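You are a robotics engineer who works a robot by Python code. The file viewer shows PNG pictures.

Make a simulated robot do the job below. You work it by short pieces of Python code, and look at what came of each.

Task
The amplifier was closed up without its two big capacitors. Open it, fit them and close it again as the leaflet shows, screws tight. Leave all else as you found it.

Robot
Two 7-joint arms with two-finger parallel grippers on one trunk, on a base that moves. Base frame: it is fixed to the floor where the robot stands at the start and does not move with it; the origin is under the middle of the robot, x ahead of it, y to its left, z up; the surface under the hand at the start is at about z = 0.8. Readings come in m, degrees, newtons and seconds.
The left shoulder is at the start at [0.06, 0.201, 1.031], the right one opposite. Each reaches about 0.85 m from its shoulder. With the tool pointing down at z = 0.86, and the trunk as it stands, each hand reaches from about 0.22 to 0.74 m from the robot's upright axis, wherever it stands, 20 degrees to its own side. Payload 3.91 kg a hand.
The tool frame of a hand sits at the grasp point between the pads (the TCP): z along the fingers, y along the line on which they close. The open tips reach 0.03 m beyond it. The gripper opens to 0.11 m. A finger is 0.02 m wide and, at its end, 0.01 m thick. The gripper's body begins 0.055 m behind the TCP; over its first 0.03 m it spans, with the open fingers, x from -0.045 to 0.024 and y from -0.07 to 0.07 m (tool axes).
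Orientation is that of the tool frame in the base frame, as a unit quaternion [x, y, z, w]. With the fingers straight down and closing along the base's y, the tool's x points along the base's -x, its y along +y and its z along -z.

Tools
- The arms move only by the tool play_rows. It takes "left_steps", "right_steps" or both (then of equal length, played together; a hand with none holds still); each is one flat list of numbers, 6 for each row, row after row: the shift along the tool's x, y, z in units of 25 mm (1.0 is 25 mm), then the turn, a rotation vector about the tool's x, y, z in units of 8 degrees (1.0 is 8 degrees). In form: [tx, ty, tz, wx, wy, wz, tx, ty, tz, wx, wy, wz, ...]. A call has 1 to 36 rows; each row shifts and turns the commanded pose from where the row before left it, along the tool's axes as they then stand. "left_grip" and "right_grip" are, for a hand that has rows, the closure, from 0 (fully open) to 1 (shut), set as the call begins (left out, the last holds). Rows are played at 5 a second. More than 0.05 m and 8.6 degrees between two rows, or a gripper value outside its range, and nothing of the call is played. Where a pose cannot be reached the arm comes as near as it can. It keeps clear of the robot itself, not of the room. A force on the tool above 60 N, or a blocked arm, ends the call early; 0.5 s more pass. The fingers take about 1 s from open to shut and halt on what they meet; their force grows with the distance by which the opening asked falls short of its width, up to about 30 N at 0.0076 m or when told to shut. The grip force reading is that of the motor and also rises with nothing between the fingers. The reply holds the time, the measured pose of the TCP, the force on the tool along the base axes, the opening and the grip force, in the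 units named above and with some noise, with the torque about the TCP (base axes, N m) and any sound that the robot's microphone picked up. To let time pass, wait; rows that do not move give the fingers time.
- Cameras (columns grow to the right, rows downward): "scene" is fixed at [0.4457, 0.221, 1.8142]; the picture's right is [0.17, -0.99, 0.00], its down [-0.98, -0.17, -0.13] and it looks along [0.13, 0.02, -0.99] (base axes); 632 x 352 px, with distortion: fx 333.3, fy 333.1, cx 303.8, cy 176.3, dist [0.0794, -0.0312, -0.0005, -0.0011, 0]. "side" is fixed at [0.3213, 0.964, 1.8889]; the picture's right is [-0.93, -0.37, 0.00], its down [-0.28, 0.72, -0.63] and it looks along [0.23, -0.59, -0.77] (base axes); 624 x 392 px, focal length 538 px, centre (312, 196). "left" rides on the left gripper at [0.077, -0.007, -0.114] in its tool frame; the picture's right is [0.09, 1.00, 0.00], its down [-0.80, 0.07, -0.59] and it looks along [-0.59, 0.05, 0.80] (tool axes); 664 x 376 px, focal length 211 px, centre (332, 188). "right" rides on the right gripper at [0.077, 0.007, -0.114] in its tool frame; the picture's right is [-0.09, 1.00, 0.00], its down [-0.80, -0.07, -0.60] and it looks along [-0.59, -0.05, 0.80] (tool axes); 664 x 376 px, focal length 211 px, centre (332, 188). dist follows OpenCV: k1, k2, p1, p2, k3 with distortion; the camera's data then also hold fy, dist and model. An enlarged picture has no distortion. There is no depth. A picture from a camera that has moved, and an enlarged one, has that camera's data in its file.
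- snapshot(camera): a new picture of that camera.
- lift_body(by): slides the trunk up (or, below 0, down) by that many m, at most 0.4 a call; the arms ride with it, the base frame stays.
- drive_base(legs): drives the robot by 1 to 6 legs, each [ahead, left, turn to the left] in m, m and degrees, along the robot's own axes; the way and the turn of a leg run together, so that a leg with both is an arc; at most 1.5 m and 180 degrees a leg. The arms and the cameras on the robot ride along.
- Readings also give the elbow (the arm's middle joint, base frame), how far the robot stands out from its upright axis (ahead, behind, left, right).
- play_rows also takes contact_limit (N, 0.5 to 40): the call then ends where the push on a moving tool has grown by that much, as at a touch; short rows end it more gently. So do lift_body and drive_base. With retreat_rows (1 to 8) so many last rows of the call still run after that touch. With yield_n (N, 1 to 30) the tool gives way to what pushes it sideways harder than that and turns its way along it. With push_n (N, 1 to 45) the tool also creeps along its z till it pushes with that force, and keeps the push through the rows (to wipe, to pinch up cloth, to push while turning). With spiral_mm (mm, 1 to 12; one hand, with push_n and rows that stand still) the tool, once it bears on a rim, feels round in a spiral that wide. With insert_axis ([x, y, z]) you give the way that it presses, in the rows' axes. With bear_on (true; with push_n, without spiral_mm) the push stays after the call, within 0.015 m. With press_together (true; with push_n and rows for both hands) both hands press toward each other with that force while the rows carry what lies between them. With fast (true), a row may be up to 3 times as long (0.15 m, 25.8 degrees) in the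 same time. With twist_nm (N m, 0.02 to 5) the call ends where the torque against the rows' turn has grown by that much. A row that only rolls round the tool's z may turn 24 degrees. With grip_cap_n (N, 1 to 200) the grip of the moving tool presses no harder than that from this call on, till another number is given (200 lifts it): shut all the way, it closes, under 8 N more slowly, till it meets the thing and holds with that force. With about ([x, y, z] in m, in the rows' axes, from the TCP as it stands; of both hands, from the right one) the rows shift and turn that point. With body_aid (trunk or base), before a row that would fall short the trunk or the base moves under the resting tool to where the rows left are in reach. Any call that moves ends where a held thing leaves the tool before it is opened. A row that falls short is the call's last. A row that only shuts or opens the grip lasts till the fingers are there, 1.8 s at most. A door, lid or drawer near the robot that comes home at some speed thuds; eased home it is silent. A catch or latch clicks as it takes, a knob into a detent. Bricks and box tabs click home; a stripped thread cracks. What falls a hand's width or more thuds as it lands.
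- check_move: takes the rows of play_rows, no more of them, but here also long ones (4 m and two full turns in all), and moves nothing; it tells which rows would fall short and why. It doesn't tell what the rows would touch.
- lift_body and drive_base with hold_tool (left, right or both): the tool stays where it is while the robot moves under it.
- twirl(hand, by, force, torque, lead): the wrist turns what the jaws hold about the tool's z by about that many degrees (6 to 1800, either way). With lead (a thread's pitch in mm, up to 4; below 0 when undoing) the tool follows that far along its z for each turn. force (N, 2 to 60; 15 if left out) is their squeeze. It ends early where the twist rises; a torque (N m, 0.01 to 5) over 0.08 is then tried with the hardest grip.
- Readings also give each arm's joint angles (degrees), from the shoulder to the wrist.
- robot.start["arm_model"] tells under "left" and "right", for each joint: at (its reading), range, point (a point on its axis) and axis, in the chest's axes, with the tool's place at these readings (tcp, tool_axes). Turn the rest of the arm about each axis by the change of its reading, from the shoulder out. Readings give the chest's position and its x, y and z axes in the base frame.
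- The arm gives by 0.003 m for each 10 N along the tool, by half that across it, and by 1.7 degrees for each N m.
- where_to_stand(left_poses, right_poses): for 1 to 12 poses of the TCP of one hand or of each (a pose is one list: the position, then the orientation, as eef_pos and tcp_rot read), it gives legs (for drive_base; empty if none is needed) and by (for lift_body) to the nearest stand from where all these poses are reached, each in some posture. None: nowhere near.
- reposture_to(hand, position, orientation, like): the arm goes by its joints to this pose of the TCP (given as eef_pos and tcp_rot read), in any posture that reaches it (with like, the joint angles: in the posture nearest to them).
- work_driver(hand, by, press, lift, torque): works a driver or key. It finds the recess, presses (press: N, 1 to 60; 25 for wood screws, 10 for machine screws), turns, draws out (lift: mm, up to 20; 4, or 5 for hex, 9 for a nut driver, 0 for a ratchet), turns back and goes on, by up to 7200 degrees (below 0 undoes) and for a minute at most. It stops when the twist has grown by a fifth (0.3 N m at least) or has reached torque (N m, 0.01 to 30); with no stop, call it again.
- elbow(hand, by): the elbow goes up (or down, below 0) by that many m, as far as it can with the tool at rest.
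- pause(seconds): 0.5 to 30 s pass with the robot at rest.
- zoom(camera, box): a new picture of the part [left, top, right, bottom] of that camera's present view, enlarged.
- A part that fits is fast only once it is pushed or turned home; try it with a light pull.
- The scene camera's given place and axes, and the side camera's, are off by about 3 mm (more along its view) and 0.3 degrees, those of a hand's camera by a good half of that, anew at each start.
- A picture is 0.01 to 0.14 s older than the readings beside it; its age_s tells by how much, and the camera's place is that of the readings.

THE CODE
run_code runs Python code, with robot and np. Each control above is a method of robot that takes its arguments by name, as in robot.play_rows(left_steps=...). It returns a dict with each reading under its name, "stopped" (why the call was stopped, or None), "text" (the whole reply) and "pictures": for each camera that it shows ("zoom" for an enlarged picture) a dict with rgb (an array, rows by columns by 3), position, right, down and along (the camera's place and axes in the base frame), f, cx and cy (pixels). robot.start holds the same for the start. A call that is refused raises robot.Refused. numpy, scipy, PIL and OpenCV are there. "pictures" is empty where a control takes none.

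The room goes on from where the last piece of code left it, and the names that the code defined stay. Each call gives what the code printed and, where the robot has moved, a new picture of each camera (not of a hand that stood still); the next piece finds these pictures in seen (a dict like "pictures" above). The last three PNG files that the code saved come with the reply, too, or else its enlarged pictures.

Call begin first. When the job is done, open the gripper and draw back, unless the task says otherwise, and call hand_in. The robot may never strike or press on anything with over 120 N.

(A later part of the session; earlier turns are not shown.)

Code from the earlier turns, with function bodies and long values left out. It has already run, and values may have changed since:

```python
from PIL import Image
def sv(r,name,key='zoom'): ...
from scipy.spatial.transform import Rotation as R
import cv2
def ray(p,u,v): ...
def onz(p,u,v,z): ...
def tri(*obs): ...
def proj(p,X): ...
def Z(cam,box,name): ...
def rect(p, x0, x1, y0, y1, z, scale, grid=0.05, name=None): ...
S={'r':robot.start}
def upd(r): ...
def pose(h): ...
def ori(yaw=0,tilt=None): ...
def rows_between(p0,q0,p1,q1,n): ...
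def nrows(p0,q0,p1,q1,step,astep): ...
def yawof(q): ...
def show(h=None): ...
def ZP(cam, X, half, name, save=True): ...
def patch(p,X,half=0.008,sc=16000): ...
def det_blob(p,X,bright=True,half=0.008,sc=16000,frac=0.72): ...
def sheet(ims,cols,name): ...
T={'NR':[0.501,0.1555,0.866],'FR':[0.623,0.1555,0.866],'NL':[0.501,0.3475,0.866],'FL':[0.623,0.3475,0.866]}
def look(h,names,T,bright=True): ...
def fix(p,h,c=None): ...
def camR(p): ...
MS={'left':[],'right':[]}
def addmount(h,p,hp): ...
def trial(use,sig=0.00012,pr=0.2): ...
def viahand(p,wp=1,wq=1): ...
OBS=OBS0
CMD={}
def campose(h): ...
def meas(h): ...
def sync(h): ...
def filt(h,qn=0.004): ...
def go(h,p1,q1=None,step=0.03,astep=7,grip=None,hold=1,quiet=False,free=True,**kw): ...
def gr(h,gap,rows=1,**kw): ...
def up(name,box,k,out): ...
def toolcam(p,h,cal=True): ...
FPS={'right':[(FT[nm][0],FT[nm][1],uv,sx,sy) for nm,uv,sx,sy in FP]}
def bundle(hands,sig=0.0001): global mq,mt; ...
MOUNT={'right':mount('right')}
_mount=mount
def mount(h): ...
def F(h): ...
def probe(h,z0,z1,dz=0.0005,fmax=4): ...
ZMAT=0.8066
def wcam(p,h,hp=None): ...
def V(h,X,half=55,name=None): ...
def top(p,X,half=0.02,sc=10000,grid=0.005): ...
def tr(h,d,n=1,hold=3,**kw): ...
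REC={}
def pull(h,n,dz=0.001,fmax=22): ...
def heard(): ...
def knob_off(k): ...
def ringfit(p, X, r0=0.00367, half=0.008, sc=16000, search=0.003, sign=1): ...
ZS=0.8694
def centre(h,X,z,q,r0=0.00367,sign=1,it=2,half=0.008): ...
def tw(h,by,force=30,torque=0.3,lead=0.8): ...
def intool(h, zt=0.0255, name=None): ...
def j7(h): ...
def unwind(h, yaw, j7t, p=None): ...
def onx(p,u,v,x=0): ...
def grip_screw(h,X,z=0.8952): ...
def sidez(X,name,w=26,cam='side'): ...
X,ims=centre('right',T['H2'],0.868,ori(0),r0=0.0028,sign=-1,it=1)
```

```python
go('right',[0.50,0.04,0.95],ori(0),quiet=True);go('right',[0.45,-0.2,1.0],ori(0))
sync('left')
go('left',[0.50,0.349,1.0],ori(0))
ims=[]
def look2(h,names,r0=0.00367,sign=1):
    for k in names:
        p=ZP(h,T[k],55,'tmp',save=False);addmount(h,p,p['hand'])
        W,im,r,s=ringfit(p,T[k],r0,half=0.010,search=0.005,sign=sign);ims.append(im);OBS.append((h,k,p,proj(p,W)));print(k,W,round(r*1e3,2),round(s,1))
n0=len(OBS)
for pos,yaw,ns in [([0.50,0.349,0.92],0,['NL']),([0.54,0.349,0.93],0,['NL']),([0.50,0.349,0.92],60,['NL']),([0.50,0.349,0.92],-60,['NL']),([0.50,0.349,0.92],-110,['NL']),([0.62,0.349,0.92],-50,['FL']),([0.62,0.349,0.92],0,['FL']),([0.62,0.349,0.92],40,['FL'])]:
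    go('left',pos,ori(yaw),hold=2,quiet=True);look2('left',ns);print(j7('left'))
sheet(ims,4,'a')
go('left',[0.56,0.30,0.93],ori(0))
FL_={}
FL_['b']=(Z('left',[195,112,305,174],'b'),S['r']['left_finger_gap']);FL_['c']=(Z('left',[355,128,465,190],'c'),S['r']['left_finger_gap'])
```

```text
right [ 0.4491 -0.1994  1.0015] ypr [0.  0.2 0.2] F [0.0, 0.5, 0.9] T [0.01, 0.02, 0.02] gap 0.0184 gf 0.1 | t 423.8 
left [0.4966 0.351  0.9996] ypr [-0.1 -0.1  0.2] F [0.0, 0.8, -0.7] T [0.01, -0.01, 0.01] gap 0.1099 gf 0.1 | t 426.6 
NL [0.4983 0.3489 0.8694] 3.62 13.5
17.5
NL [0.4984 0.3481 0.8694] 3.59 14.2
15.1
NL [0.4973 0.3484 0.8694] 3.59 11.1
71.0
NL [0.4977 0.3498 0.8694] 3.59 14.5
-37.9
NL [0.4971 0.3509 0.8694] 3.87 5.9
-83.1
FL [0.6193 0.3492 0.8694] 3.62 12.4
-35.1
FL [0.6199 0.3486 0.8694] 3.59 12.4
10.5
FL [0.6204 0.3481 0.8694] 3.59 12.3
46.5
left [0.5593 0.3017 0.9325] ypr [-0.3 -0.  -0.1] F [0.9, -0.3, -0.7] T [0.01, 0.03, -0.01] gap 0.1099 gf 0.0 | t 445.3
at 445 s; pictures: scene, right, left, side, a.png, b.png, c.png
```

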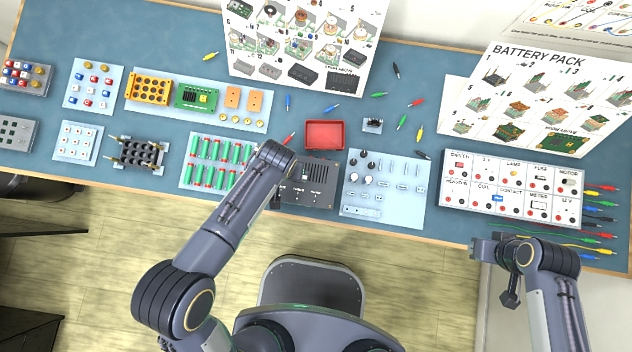

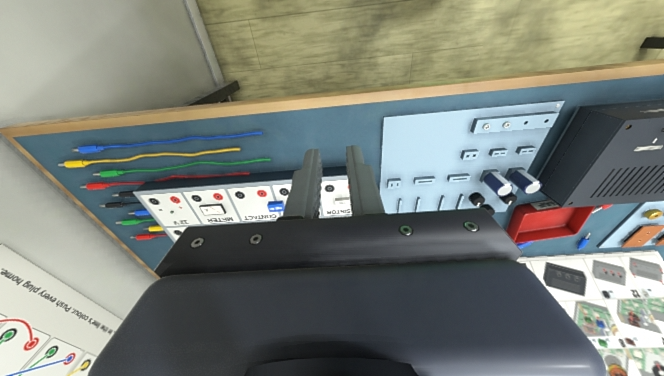

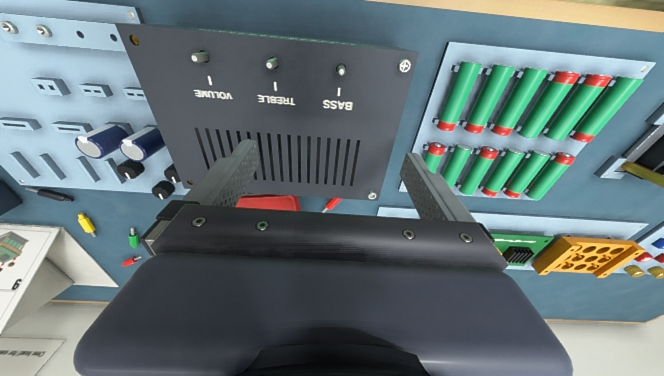

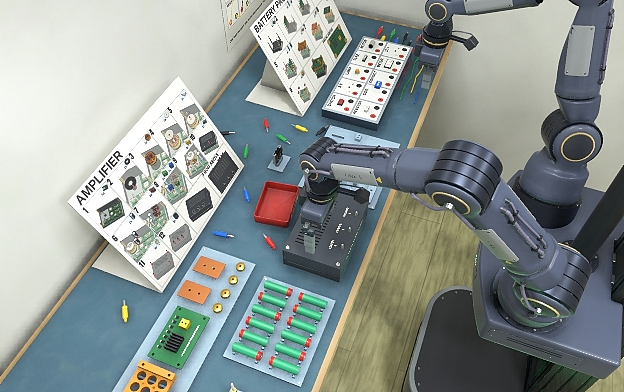

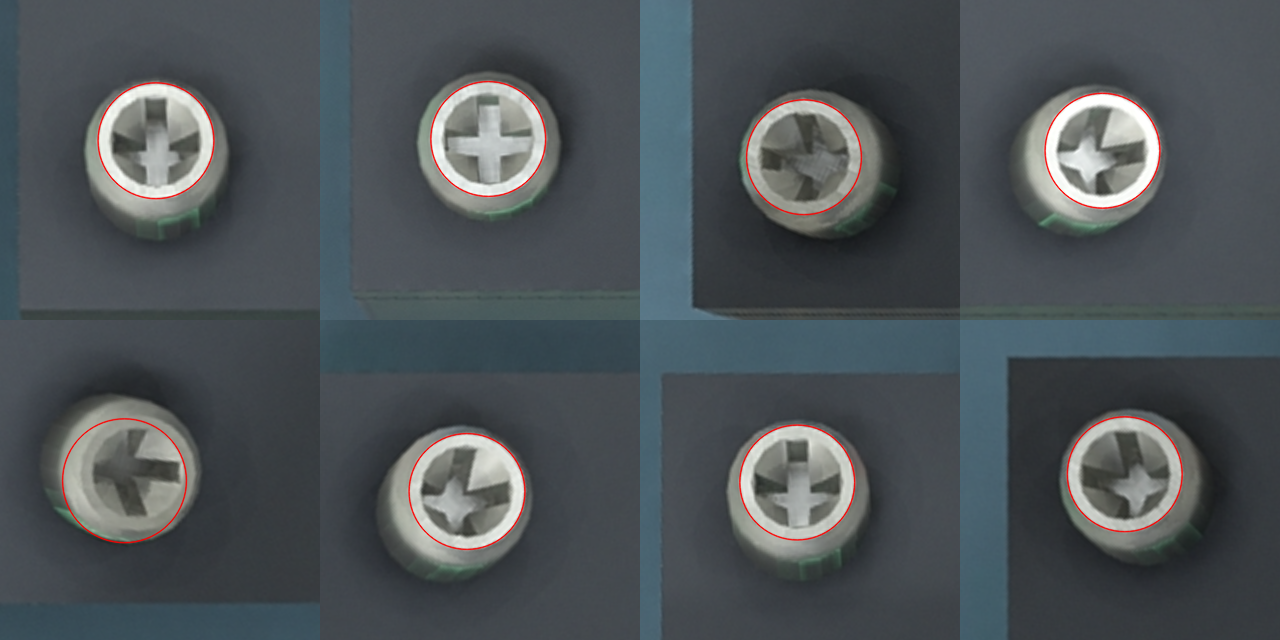

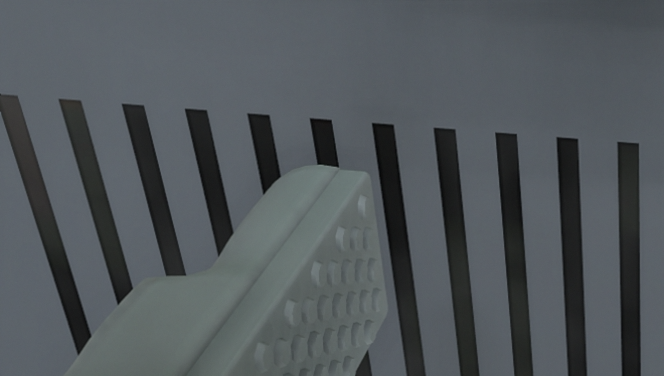

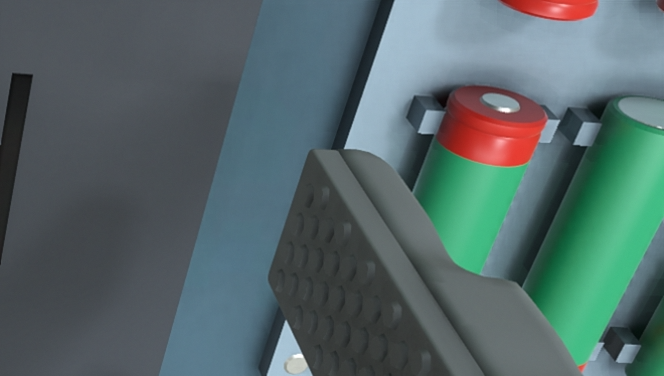

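```python
del OBS[n0+4]
FPS['left']=[(FL_[n][0],FL_[n][1],uv,sx,sy) for n,uv,sx,sy in [('b',(369,173),1,-1),('b',(387,311),-1,-1),('c',(310,150),1,1),('c',(268,279),-1,1)]]
a=_mount('left');print(a[0],len(MS['left']))
MOUNT['left']=(np.array([0.0767,-0.0068,-0.1134])*0.5+a[0]*0.5,a[1])
bundle(['right','left'])
gr('left',0.02)
go('left',[0.53,0.34,0.91],ori(0));probe('left',0.897,0.889)
go('left',[0.53,0.34,0.91],ori(0));go('left',[0.4975,0.349,0.91],ori(0))
X,ims=centre('left',[0.4975,0.349,ZS],0.902,ori(0));sheet(ims,2,'a');V('left',X,55,'b');
```

```text
[ 0.0771 -0.0067 -0.113 ] 19
right [ 0.6679 -1.0786  1.6286] [-0.0168 -0.1159  0.1419] sd [0.4727 0.3971 0.8713] [0.1199 0.1736 0.0884]
left [ 0.3407  0.3806 -0.5961] [ 0.0057  0.0624 -0.0125] sd [0.5857 0.7146 0.8826] [0.2019 0.2197 0.1217]
tip [0.0297 0.0096 0.0008] cost 16.306381933440708
FL [0.6199 0.3491 0.8687] sd [0.26 0.25 0.94]
FR [0.6192 0.1567 0.8687] sd [0.56 0.47 0.94]
H0 [0.502  0.1019 0.8153] sd [0.33 0.34 1.44]
H1 [0.502  0.0739 0.8153] sd [0.33 0.28 1.44]
H2 [0.502  0.0459 0.8153] sd [0.33 0.3  1.44]
H3 [0.5019 0.0179 0.8153] sd [0.34 0.39 1.44]
NL [0.4977 0.3489 0.8687] sd [0.23 0.2  0.94]
NR [0.4978 0.1572 0.8687] sd [0.26 0.23 0.94]
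[0.01 0.02 0.01 0.01 0.04 0.02 0.01 0.01 0.01 0.02 0.02 0.01 0.02 0.01
 0.01 0.   0.01 0.   0.04 0.06 0.03 0.02 0.02 0.03 0.02 0.02 0.01 0.02
 0.02 0.07 0.06 0.04 0.02 0.06 0.08 0.07 0.1  0.02 0.06 0.02 0.03]
left [0.5294 0.3396 0.9103] ypr [-0.1  0.1 -0.1] F [-0.4, -0.3, 0.1] T [0.0, 0.0, 0.01] gap 0.02 gf 0.1 | t 447.4 
[(np.float64(0.8965), np.float64(0.1), np.float64(0.898)), (np.float64(0.896), np.float64(0.3), np.float64(0.8973)), (np.float64(0.8955), np.float64(0.2), np.float64(0.8957)), (np.float64(0.895), np.float64(0.0), np.float64(0.8947)), (np.float64(0.8945), np.float64(0.7), np.float64(0.8947)), (np.float64(0.894), np.float64(1.7), np.float64(0.8947)), (np.float64(0.8935), np.float64(4.1), np.float64(0.8947))]
left [0.5309 0.3389 0.9082] ypr [-0.   0.1 -0.1] F [0.5, -0.6, 0.5] T [-0.01, 0.01, -0.02] gap 0.0198 gf 0.0 | t 455.2 
left [0.4977 0.3471 0.9102] ypr [-0.2  0.   0. ] F [-0.3, 0.3, 0.0] T [0.0, -0.04, 0.02] gap 0.0198 gf 0.1 | t 455.9 
seen [0.4977 0.3498 0.8694] off mm [0.16 0.81] r 3.61 score 12.8
seen [0.4974 0.3498 0.8694] off mm [-0.25 -0.05] r 3.64 score 13.1
at 457 s; pictures: scene, left, side, a.png, b.png
```

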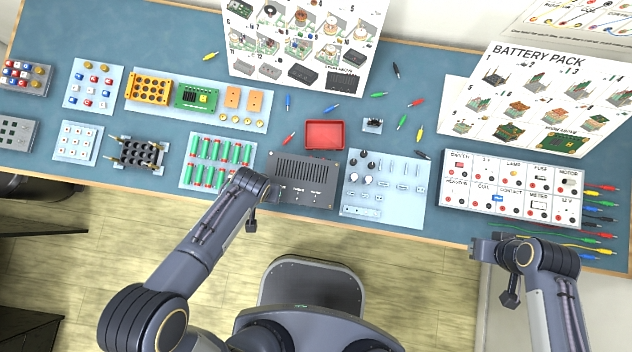

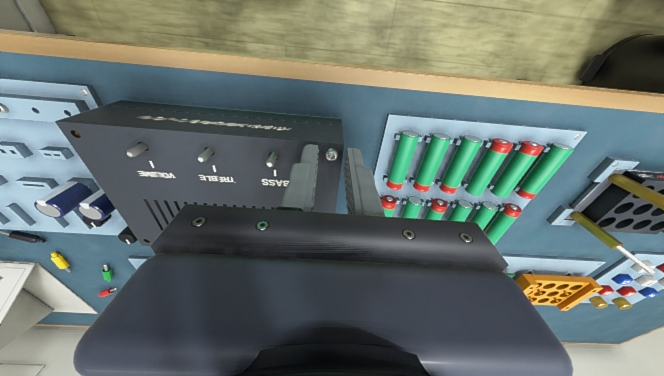

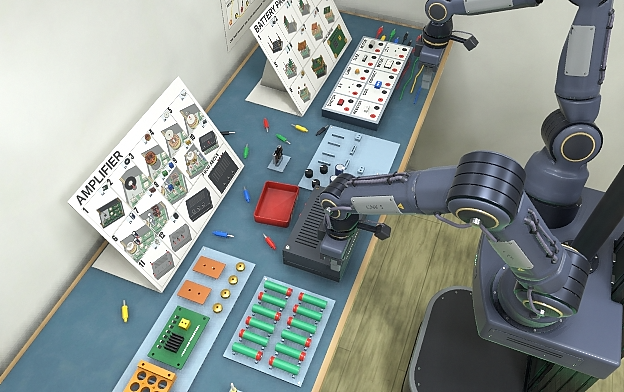

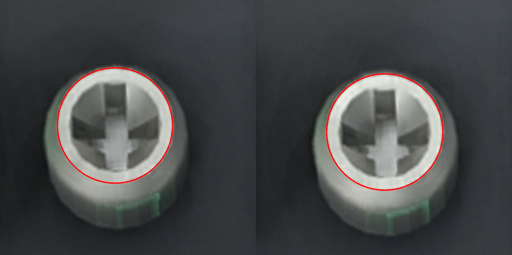

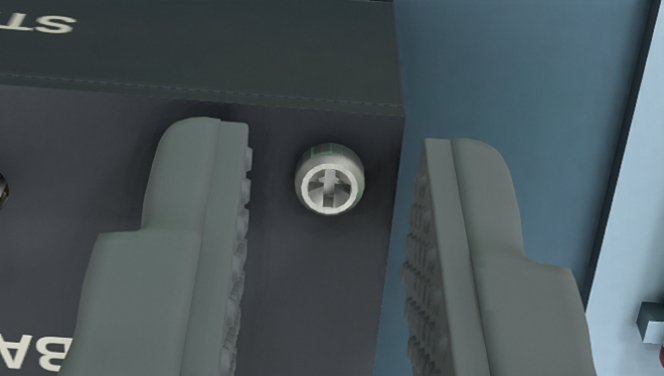

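```python
def undo(h,X,chunks=(720,540,540,540)):
    tot=0
    for c in chunks:
        if tot>0:
            go(h,[X[0],X[1],0.8952+0.0005*tot/360],ori(yawof(CMD[h][1])[0]),step=0.001,contact_limit=4,free=False)
        r=tw(h,-c);tot+=c
        if r['stopped']: break
    V(h,CMD[h][0]-[0,0,0.028],55,'a');print(j7(h));return r
REC['NL']=X.copy()
grip_screw('left',[0.4977,0.3497]);undo('left',[0.4977,0.3494]);
```

```text
left [0.4986 0.3502 0.8951] ypr [-0.   0.1 -0.1] F [-0.6, -0.7, -0.1] T [-0.02, 0.0, -0.02] gap 0.0198 gf 0.0 | t 458.5 
left [0.499  0.3489 0.897 ] ypr [-0.   0.1 -0.2] F [1.7, -2.6, 2.6] T [-0.09, -0.02, 0.03] gap 0.0077 gf 29.8 | t 459.9 
['fingers rolled: -720.0', 'strokes: 5'] | stopped: None
left [0.4963 0.3491 0.8996] ypr [-179.3   -0.1   -0.1] F [0.8, -0.1, -0.2] T [-0.01, 0.04, 0.03] gap 0.0145 gf 0.0 | t 505.5 
left [0.4984 0.3486 0.8954] ypr [-179.3   -0.1   -0.1] F [-0.5, 0.1, 2.7] T [-0.03, -0.02, 0.02] gap 0.0145 gf 0.0 | t 507.1 stopped in row 5 (left hand): the force on the tool changed by as much as was asked; the commanded pose now lies on the row's line, as far along as the tool got
['fingers rolled: -540.0', 'strokes: 4'] | stopped: None
left [0.498  0.3492 0.8976] ypr [-178.9    0.1   -0.5] F [0.9, 0.5, 0.0] T [0.02, 0.0, 0.01] gap 0.0146 gf 0.1 | t 548.9 
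left [0.4979 0.3492 0.8964] ypr [-179.     0.1    0.1] F [0.2, 0.7, -0.1] T [0.02, 0.01, 0.01] gap 0.0146 gf 0.0 | t 549.6 
['fingers rolled: -380.0', 'strokes: 3', 'stopped: it has come off its thread and is still held'] | stopped: it has come off its thread and is still held
left [0.4988 0.3501 0.9026] ypr [-158.2    0.4   -0. ] F [0.0, 0.1, 0.9] T [0.01, -0.03, 0.01] gap 0.0079 gf 30.1 | t 577.6 it has come off its thread and is still held
166.8
at 578 s; pictures: scene, left, side, a.png
```

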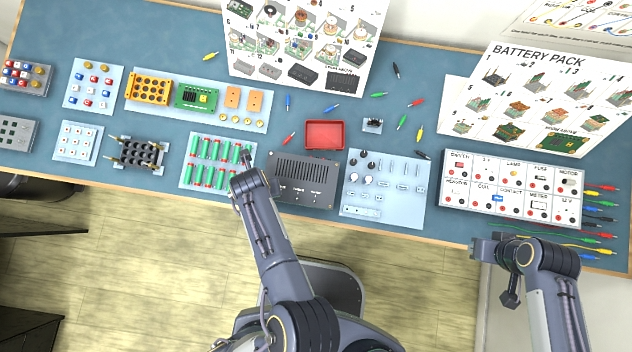

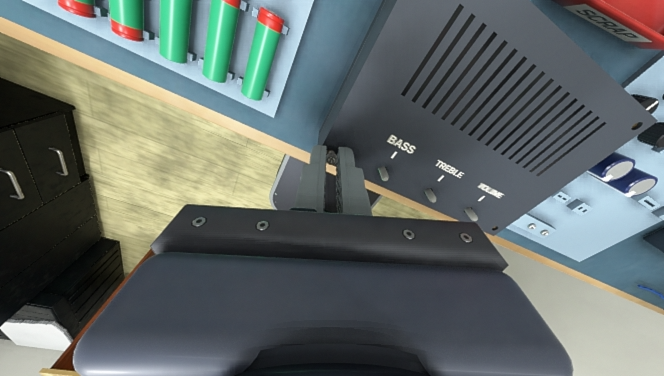

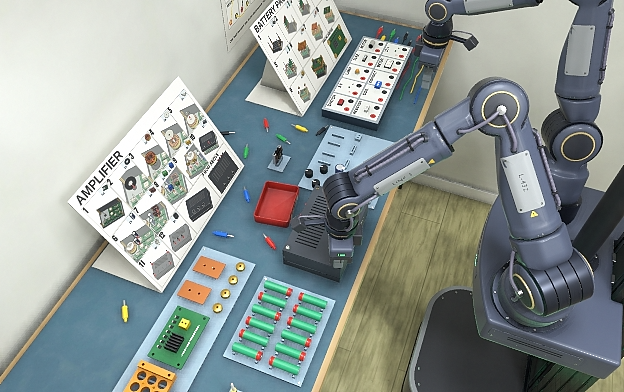

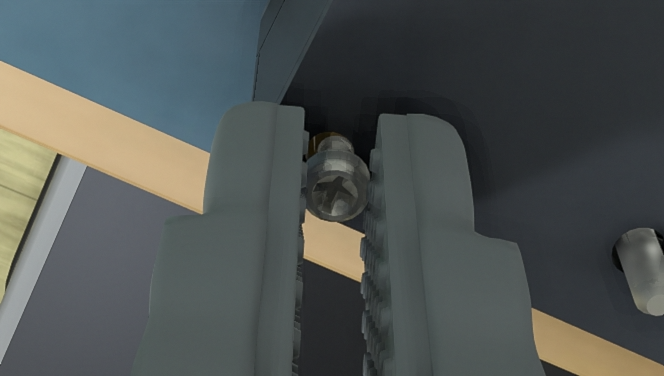

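```python
tr('left',[0,0,0.024],n=4,contact_limit=6);show('left')
unwind('left',0,0);print(S['r']['left_joint angles'])
go('left',[0.502,0.074,0.93],ori(0));go('left',[0.502,0.074,0.875],ori(0));print(S['r']['left_joint angles'])
X,ims=centre('left',T['H1'],0.868,ori(0),r0=0.0028,sign=-1,it=1);sheet(ims,2,'b');V('left',X,55,'c');
```

```text
left [0.4969 0.3501 0.9271] ypr [-158.2    0.4   -0. ] F [-0.5, 0.1, -0.3] T [0.01, -0.01, 0.0] gap 0.0079 gf 29.8 | t 579.3 
left [0.4981 0.3496 0.9266] ypr [ 0.1 -0.2  0.2] F [0.1, -0.2, -0.4] T [-0.02, -0.02, -0.03] gap 0.0079 gf 29.5 | t 582.5 
[-26.3, 31.7, -31.8, 100.2, -5.3, 51.4, 2.1]
left [0.501  0.0728 0.933 ] ypr [ 0.2  0.3 -0.2] F [0.1, -0.7, 0.2] T [-0.01, -0.02, -0.02] gap 0.0079 gf 29.8 | t 585.1 
left [0.5012 0.0732 0.876 ] ypr [-0.3 -0.1 -0.1] F [0.6, 0.2, -0.1] T [0.0, -0.02, -0.02] gap 0.0079 gf 29.8 | t 586.0 
[-46.8, 57.4, -23.0, 83.5, 2.9, 52.2, 29.9]
seen [0.5023 0.0738 0.8153] off mm [ 0.3  -0.11] r 2.83 score 11.1
at 587 s; pictures: scene, left, side, b.png, c.png
```

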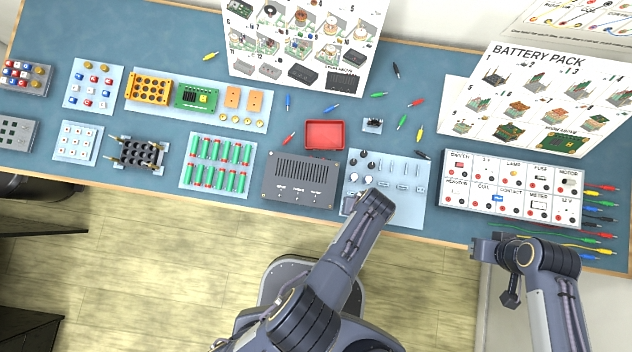

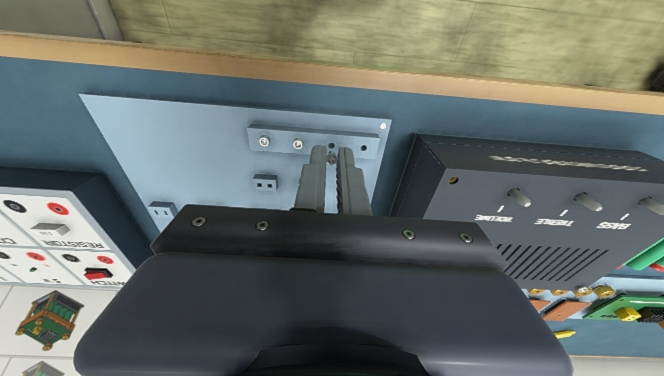

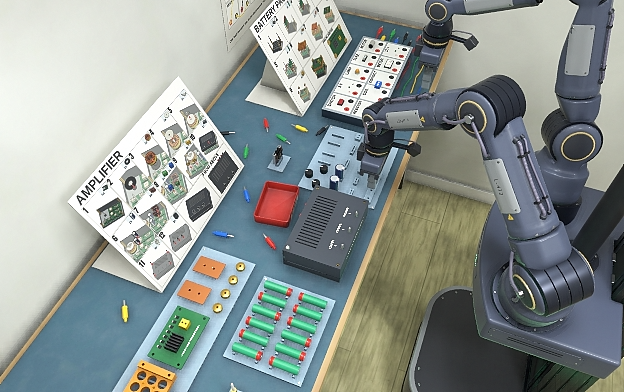

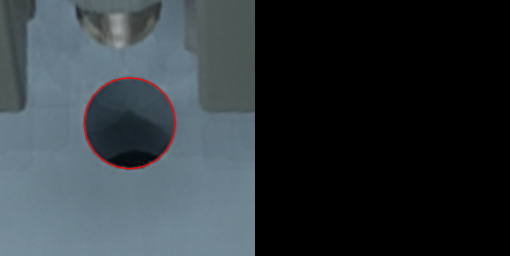

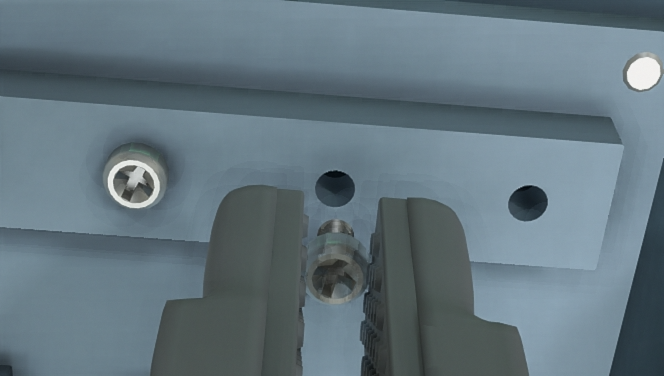

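```python
def park(h,X,k):
    go(h,[X[0],X[1],0.859],step=0.005,free=False,hold=1,quiet=True)
    r=go(h,[X[0],X[1],0.8445],step=0.001,contact_limit=3,hold=0,free=False);print(CMD[h][0]);V(h,T[k],55,'a')
    if CMD[h][0][2]<0.8495:
        gr(h,0.018,2);tr(h,[0,0,0.02],n=2);V(h,T[k],55,'b');return True
if park('left',X+[0,-0.0002,0],'H1'):
    go('left',[0.502,0.074,0.93],ori(0),quiet=True);go('left',[0.62,0.349,0.93],ori(0),grip=1-0.02/0.11);go('left',[0.62,0.349,0.91],ori(0))
    X,ims=centre('left',[0.6199,0.349,ZS-0.0004],0.902,ori(0));sheet(ims,2,'c');print(S['r']['left_joint angles'])
```

```text
left [0.5006 0.0734 0.8459] ypr [-0.3 -0.1  0. ] F [1.0, 0.1, 0.1] T [-0.02, 0.02, 0.01] gap 0.0079 gf 30.2 | t 591.1 stopped in row 15 (left hand): the force on the tool changed by as much as was asked; the commanded pose now lies on the row's line, as far along as the tool got
[0.5008 0.0737 0.8459]
left [0.6176 0.35   0.9289] ypr [0.2 0.  0. ] F [-0.9, 0.0, -0.7] T [0.03, -0.01, 0.01] gap 0.0196 gf 0.0 | t 596.9 
left [0.6183 0.3498 0.9099] ypr [0.2 0.  0. ] F [0.3, 0.2, -0.4] T [0.0, -0.01, 0.01] gap 0.0196 gf 0.1 | t 597.8 
seen [0.62   0.3493 0.869 ] off mm [0.08 0.31] r 3.7 score 7.7
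seen [0.62  0.349 0.869] off mm [ 0.06 -0.34] r 3.7 score 7.5
[-15.1, 50.5, -25.8, 70.1, -0.6, 61.7, -1.2]
at 599 s; pictures: scene, left, side, a.png, b.png, c.png
```

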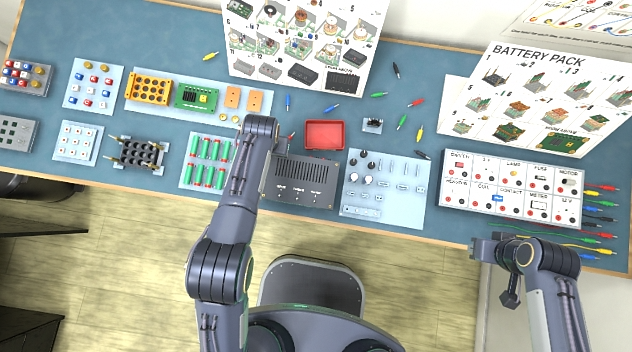

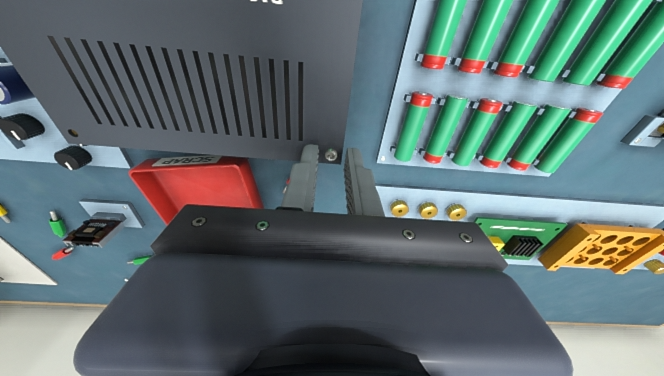

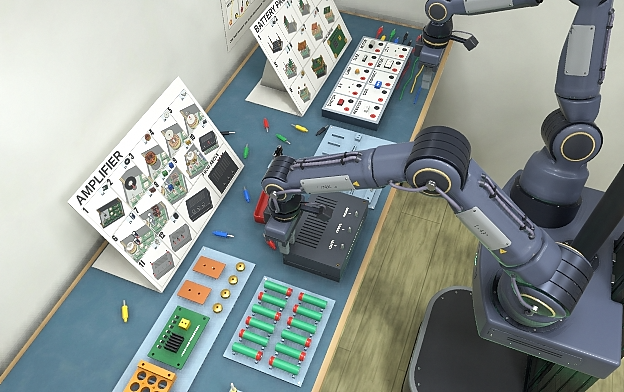

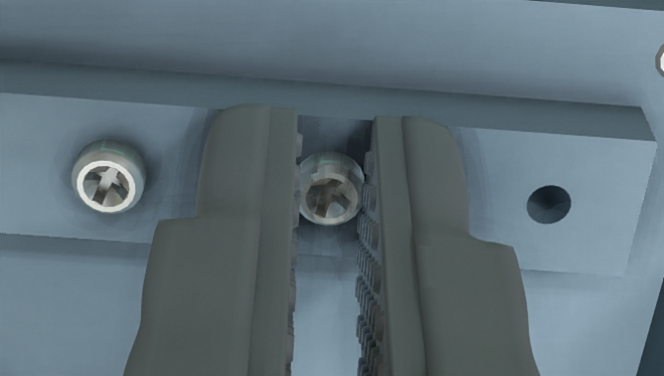

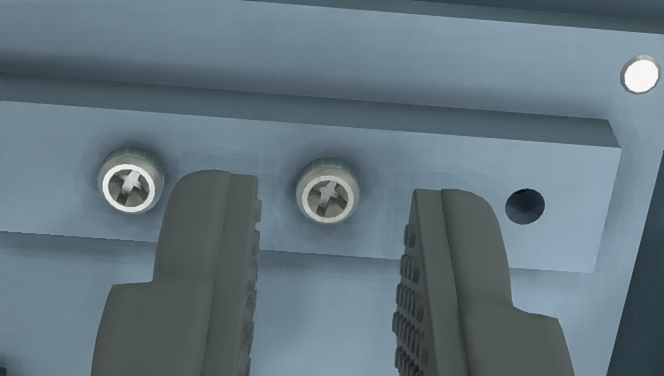

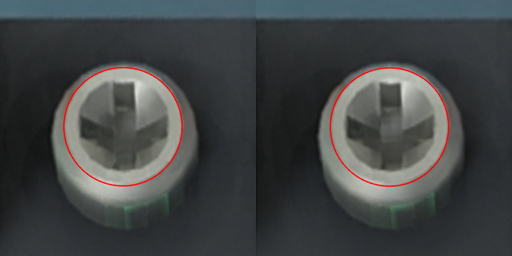

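```python
REC['FL']=X.copy()
grip_screw('left',[0.6200,0.3491]);r=undo('left',[0.6199,0.3491]);
```

```text
left [0.6204 0.349  0.8949] ypr [0.2 0.  0. ] F [-0.5, 0.3, 1.0] T [0.0, -0.05, 0.01] gap 0.0196 gf 0.0 | t 600.3 
left [0.6202 0.349  0.8949] ypr [0.2 0.  0. ] F [0.1, -1.2, 2.6] T [-0.06, -0.02, -0.03] gap 0.0079 gf 29.7 | t 601.7 
['fingers rolled: -720.0', 'strokes: 5'] | stopped: None
left [0.6188 0.3483 0.897 ] ypr [-179.3   -0.     0.2] F [0.4, 0.0, -0.5] T [-0.03, -0.01, 0.02] gap 0.015 gf 0.0 | t 648.0 
left [0.6205 0.3507 0.8968] ypr [-179.3   -0.     0.3] F [-0.3, -0.3, -0.5] T [0.01, 0.0, -0.02] gap 0.015 gf 0.2 | t 649.0 
['fingers rolled: -540.0', 'strokes: 4'] | stopped: None
left [0.6189 0.35   0.8961] ypr [-178.7   -0.6   -0.2] F [-0.1, -0.3, -0.1] T [-0.02, -0.02, -0.01] gap 0.0149 gf 0.1 | t 690.5 
left [0.6184 0.3478 0.8977] ypr [-178.7   -0.     0.1] F [0.2, -0.1, -0.4] T [0.01, 0.0, -0.01] gap 0.0149 gf 0.0 | t 691.3 
['fingers rolled: -360.0', 'strokes: 3', 'stopped: it has come off its thread and is still held'] | stopped: it has come off its thread and is still held
left [0.6181 0.3493 0.9041] ypr [-178.6   -0.1   -0.3] F [0.9, -0.2, 0.0] T [-0.01, 0.0, 0.0] gap 0.0075 gf 29.8 | t 718.5 it has come off its thread and is still held
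165.6
at 719 s; pictures: scene, left, side, a.png
```

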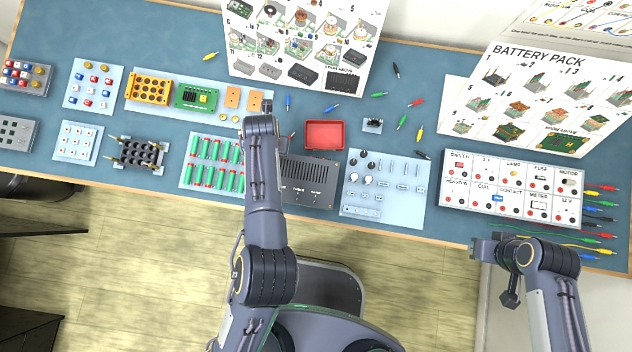

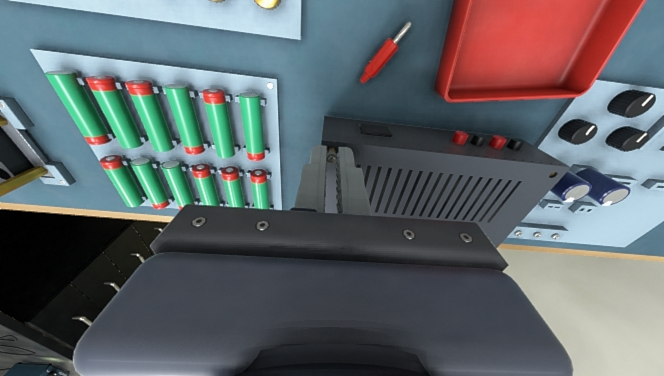

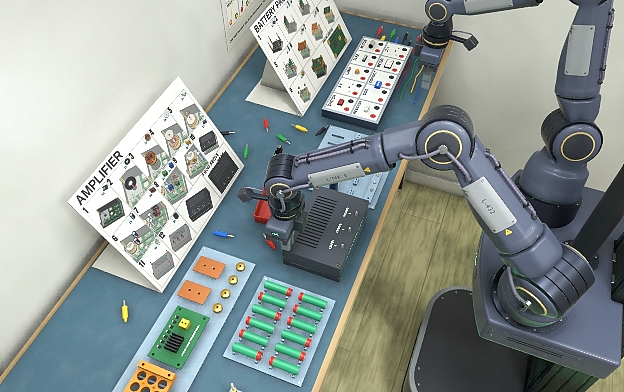

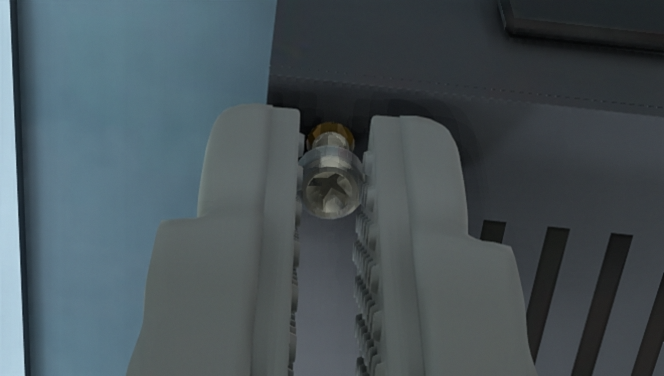

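```python
tr('left',[0,0,0.024],n=4,contact_limit=6);show('left')
unwind('left',0,0)
go('left',[0.502,0.102,0.935],ori(0));go('left',[0.502,0.102,0.875],ori(0))
X,ims=centre('left',T['H0'],0.868,ori(0),r0=0.0028,sign=-1,it=1);V('left',X,55,'c')
park('left',X+[0,0,0],'H0')
```

```text
left [0.6197 0.3483 0.9295] ypr [-178.6   -0.1   -0.3] F [0.5, 0.6, 0.2] T [0.01, -0.02, 0.01] gap 0.0075 gf 29.5 | t 720.2 
left [0.6189 0.3504 0.9293] ypr [-0.1 -0.1  0. ] F [0.3, -0.1, 0.2] T [-0.01, 0.02, 0.0] gap 0.0075 gf 29.8 | t 723.2 
left [0.5029 0.0985 0.9332] ypr [-0.1 -0.1  0. ] F [0.2, 0.5, -1.3] T [-0.01, 0.01, 0.02] gap 0.0075 gf 30.3 | t 725.8 
left [0.5051 0.1001 0.8746] ypr [-0.1 -0.1  0. ] F [0.2, 0.3, -1.3] T [0.01, 0.02, 0.01] gap 0.0075 gf 30.3 | t 726.5 
seen [0.5011 0.104  0.8153] off mm [-0.91  2.09] r 2.85 score 10.1
left [0.5012 0.1016 0.8469] ypr [-0.1 -0.2  0. ] F [1.9, -0.4, -0.9] T [-0.01, -0.05, 0.04] gap 0.0075 gf 29.7 | t 731.4 stopped in row 14 (left hand): the force on the tool changed by as much as was asked; the commanded pose now lies on the row's line, as far along as the tool got
[0.5006 0.1022 0.8471]
at 733 s; pictures: scene, left, side, c.png, a.png, b.png
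```

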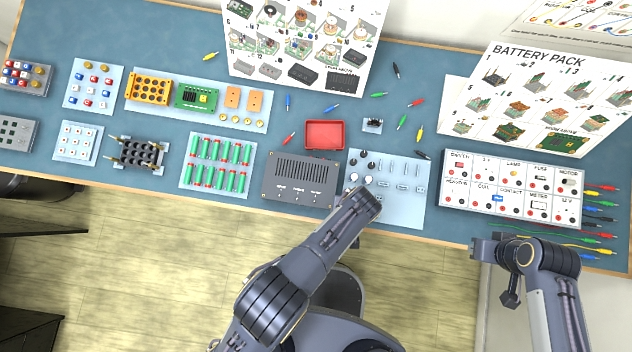

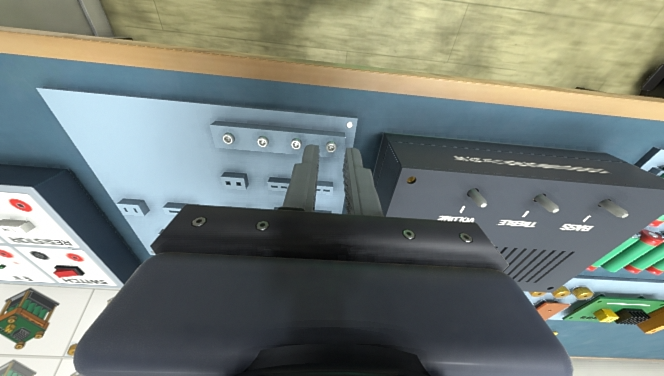

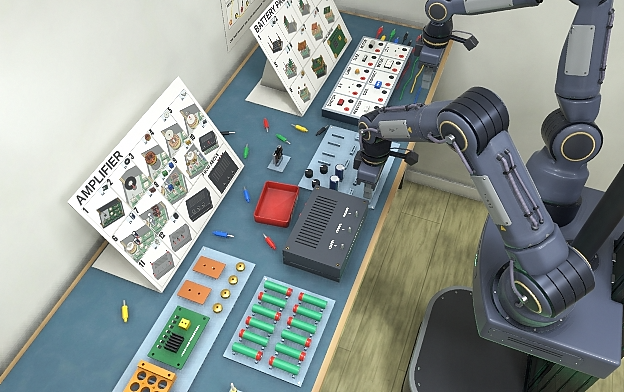

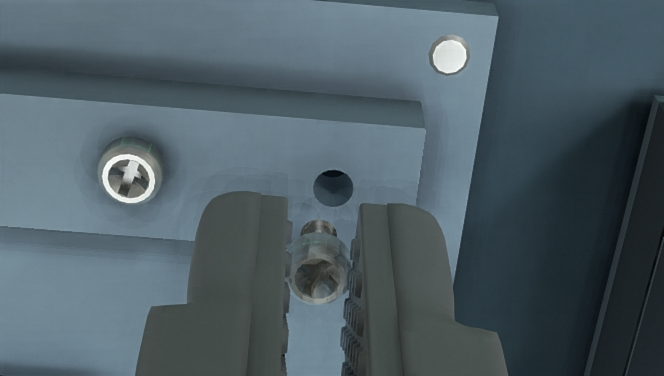

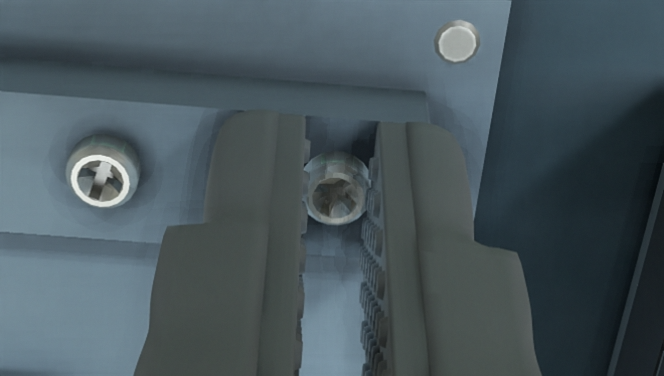

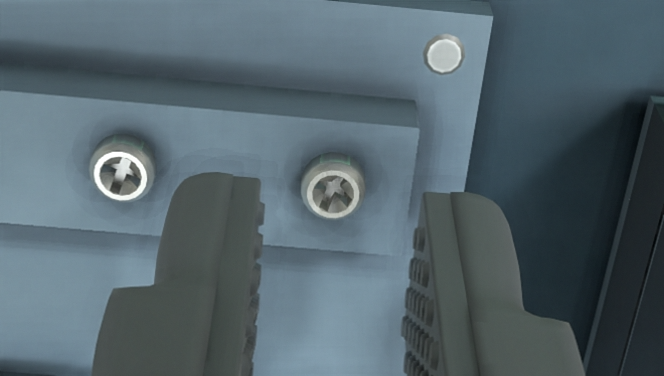

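```python
def rectv(p,O,e1,e2,w,hh,sc,grid=0.005,lab=None):
    # plane through O; picture right = e1, up = e2; spans 0..w, 0..hh
    W=int(w*sc);H=int(hh*sc);a=(np.arange(W)+.5)/sc;b=hh-(np.arange(H)+.5)/sc
    X=np.array(O)+a[None,:,None]*np.array(e1)+b[:,None,None]*np.array(e2)
    d=X-p['position'];zz=d@p['along'];u=p['cx']+p['f']*(d@p['right'])/zz;v=p['cy']+p['f']*(d@p['down'])/zz
    im=cv2.remap(p['rgb'],u.astype(np.float32),v.astype(np.float32),cv2.INTER_CUBIC)
    im=(255*(im/255.)**0.6).astype(np.uint8);ov=im.copy()
    for s in np.arange(0,hh,grid): cv2.line(ov,(0,int((hh-s)*sc)),(W,int((hh-s)*sc)),(255,255,0),1)
    for s in np.arange(0,w,grid*2): cv2.line(ov,(int(s*sc),0),(int(s*sc),H),(255,255,0),1)
    im=cv2.addWeighted(im,0.75,ov,0.25,0)
    for s in np.arange(0,hh,grid): cv2.putText(im,'%.3f'%((np.array(O)+s*np.array(e2))@np.abs(e2)),(2,int((hh-s)*sc)-2),0,0.35,(255,255,0),1)
    for s in np.arange(0,w,grid*2): cv2.putText(im,'%.3f'%((np.array(O)+s*np.array(e1))@np.abs(e1)),(int(s*sc)+2,10),0,0.35,(255,255,0),1)
    return im
go('left',[0.502,0.102,0.93],ori(0),quiet=True);go('left',[0.56,0.09,0.93],ori(60),grip=0.0);go('left',[0.56,0.09,0.93],ori(90),hold=2)
p=V('left',[0.56,0.148,0.83],130);Image.fromarray(rectv(p,[0.48,0.148,0.795],[1,0,0],[0,0,1],0.16,0.08,6000)).save('a.png')
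go('left',[0.58,-0.04,1.0],ori(0),hold=2)
p=V('left',[0.58,-0.04,0.8],150);rect(p,0.43,0.72,-0.2,0.14,ZMAT,3000,grid=0.02,name='b')
```

```text
left [0.56   0.0916 0.9292] ypr [60.4  0.2  0.3] F [-0.1, 0.4, 0.3] T [-0.02, -0.01, -0.01] gap 0.1098 gf 0.0 | t 736.9 
left [0.56  0.091 0.931] ypr [90.3 -0.1  0.2] F [-0.5, -0.7, -0.6] T [-0.01, -0.01, -0.03] gap 0.1098 gf 0.0 | t 738.4 
left [ 0.5817 -0.0401  1.0008] ypr [-0.2  0.3 -0. ] F [0.3, -0.1, 0.3] T [-0.02, -0.02, -0.04] gap 0.1098 gf 0.0 | t 741.6
at 742 s; pictures: scene, left, side, a.png, b.png
```

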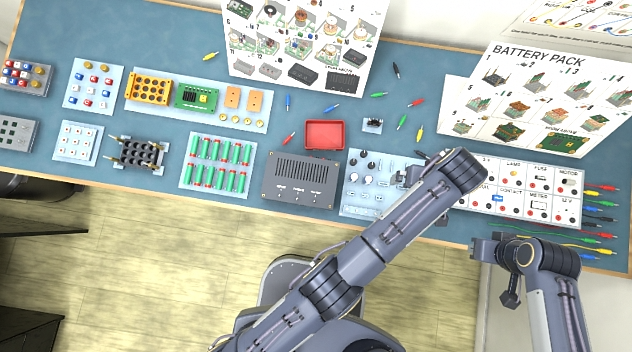

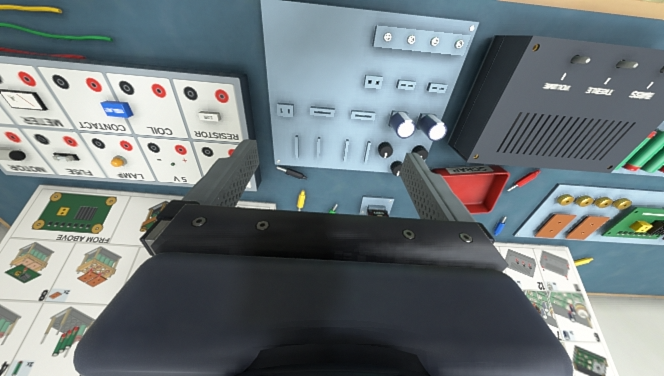

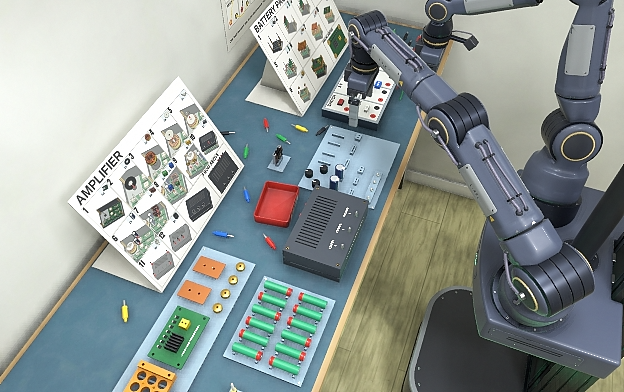

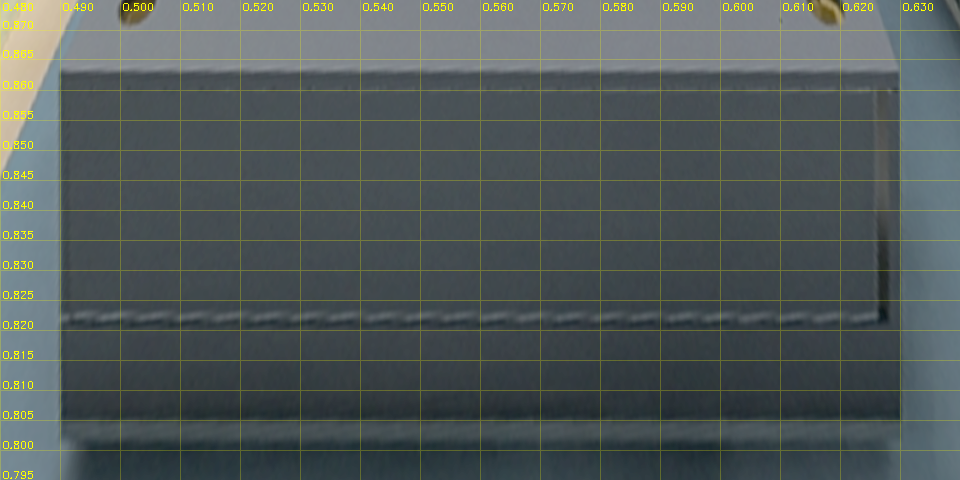

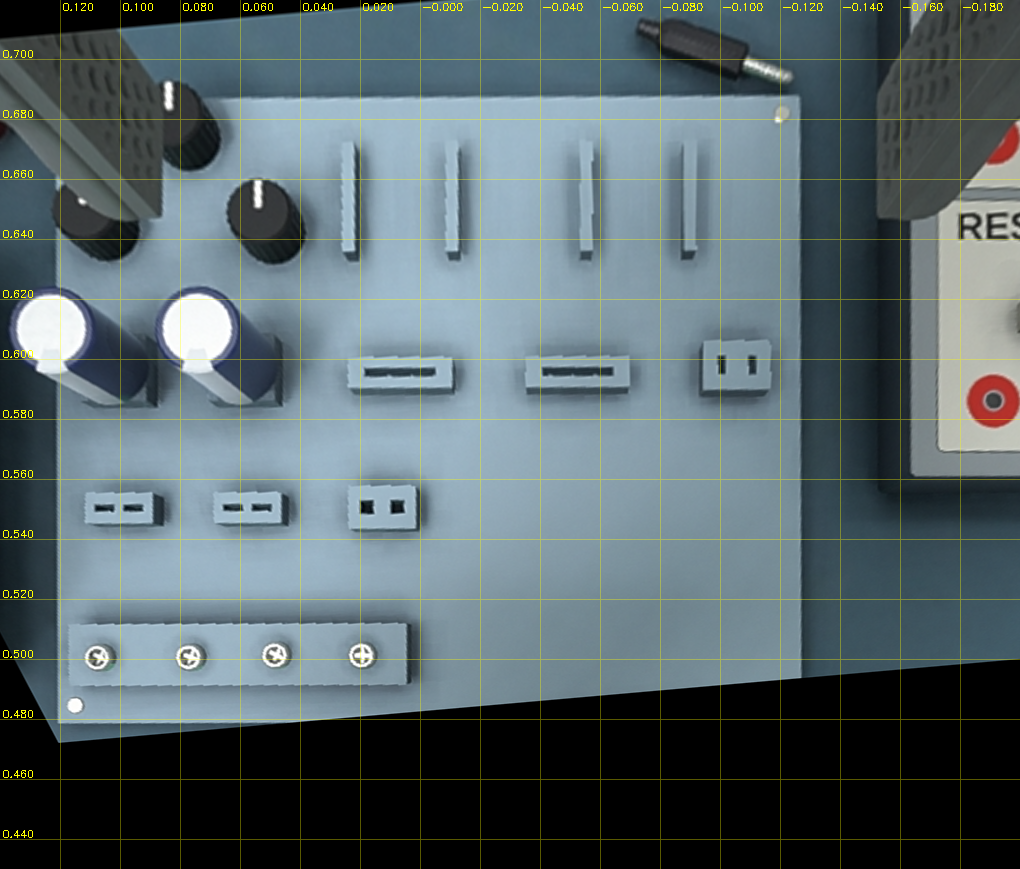

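```python
go('left',[0.48,0.48,1.0],ori(0),quiet=True)
r=upd(robot.drive_base(legs=[[0.0,-0.17,0]]));upd(robot.pause(seconds=1));print(S['r']['robot x, y, heading'],r['stopped'])
sync('left');sync('right')
LC=np.array([0.5587,0.253,0.0])
def lidhands(c,ang,z,half=0.1146,dx=-0.006,tilt=3):
    Rz=R.from_euler('z',ang,degrees=True);c=np.array([c[0],c[1],0])
    off=half+0.0296*np.sin(np.radians(tilt))
    pl=c+Rz.apply([dx,off,z]);pr=c+Rz.apply([dx,-off,z])
    ql=Rz*R.from_euler('x',-tilt,degrees=True)*ori(-90);qr=Rz*R.from_euler('x',tilt,degrees=True)*ori(90)
    return (pl,ql),(pr,qr)
(pl,ql),(pr,qr)=lidhands(LC,0,0.95,half=0.121)
print(ql.apply([0,0,1]),qr.apply([0,0,1]))
g=1-0.07/0.11
go('left',pl,ql,grip=g);go('right',pr,qr,grip=g)
def path2(keys):
    L=[];Rr=[]
    for a,b in zip(keys[:-1],keys[1:]):
        L+=rows_between(*a[0],*b[0],1);Rr+=rows_between(*a[1],*b[1],1)
    return L,Rr
LF=np.array([0.577,-0.065,0])
keys=[(CMD['left'],CMD['right'])]+[lidhands(LC+(LF-LC)*s,0,0.95) for s in np.linspace(0,1,9)]+[lidhands(LF,a,0.95) for a in np.linspace(0,90,13)[1:]]+[lidhands(LF,90,z) for z in (0.92,0.89,0.855)]
L,Rr=path2(keys);print(robot.check_move(left_steps=L,right_steps=Rr)['text'])
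print(S['r']['left_joint angles'],S['r']['right_joint angles'],S['r']['left_elbow'],S['r']['right_elbow'])
```

```text
[0.0297, -0.0434, -0.1] None
[ 0.     -0.0523 -0.9986] [ 0.      0.0523 -0.9986]
left [0.5541 0.3755 0.9497] ypr [-90.   -3.2   0.1] F [-0.4, -0.7, -0.1] T [0.02, -0.02, 0.02] gap 0.0698 gf 0.0 | t 752.4 
right [0.5547 0.1302 0.9514] ypr [90.  -2.9 -0.2] F [0.1, 1.2, 0.0] T [-0.01, 0.03, -0.03] gap 0.0697 gf 0.0 | t 757.1 
every row is in reach
[18.0, 34.1, -3.7, 71.4, -14.7, 68.6, -106.3] [-37.4, 69.0, 6.6, 44.8, -19.7, 78.3, -43.6] [0.2691, 0.3086, 1.2726] [0.3409, -0.104, 1.2114]
at 757 s; pictures: scene, right, left, side
```

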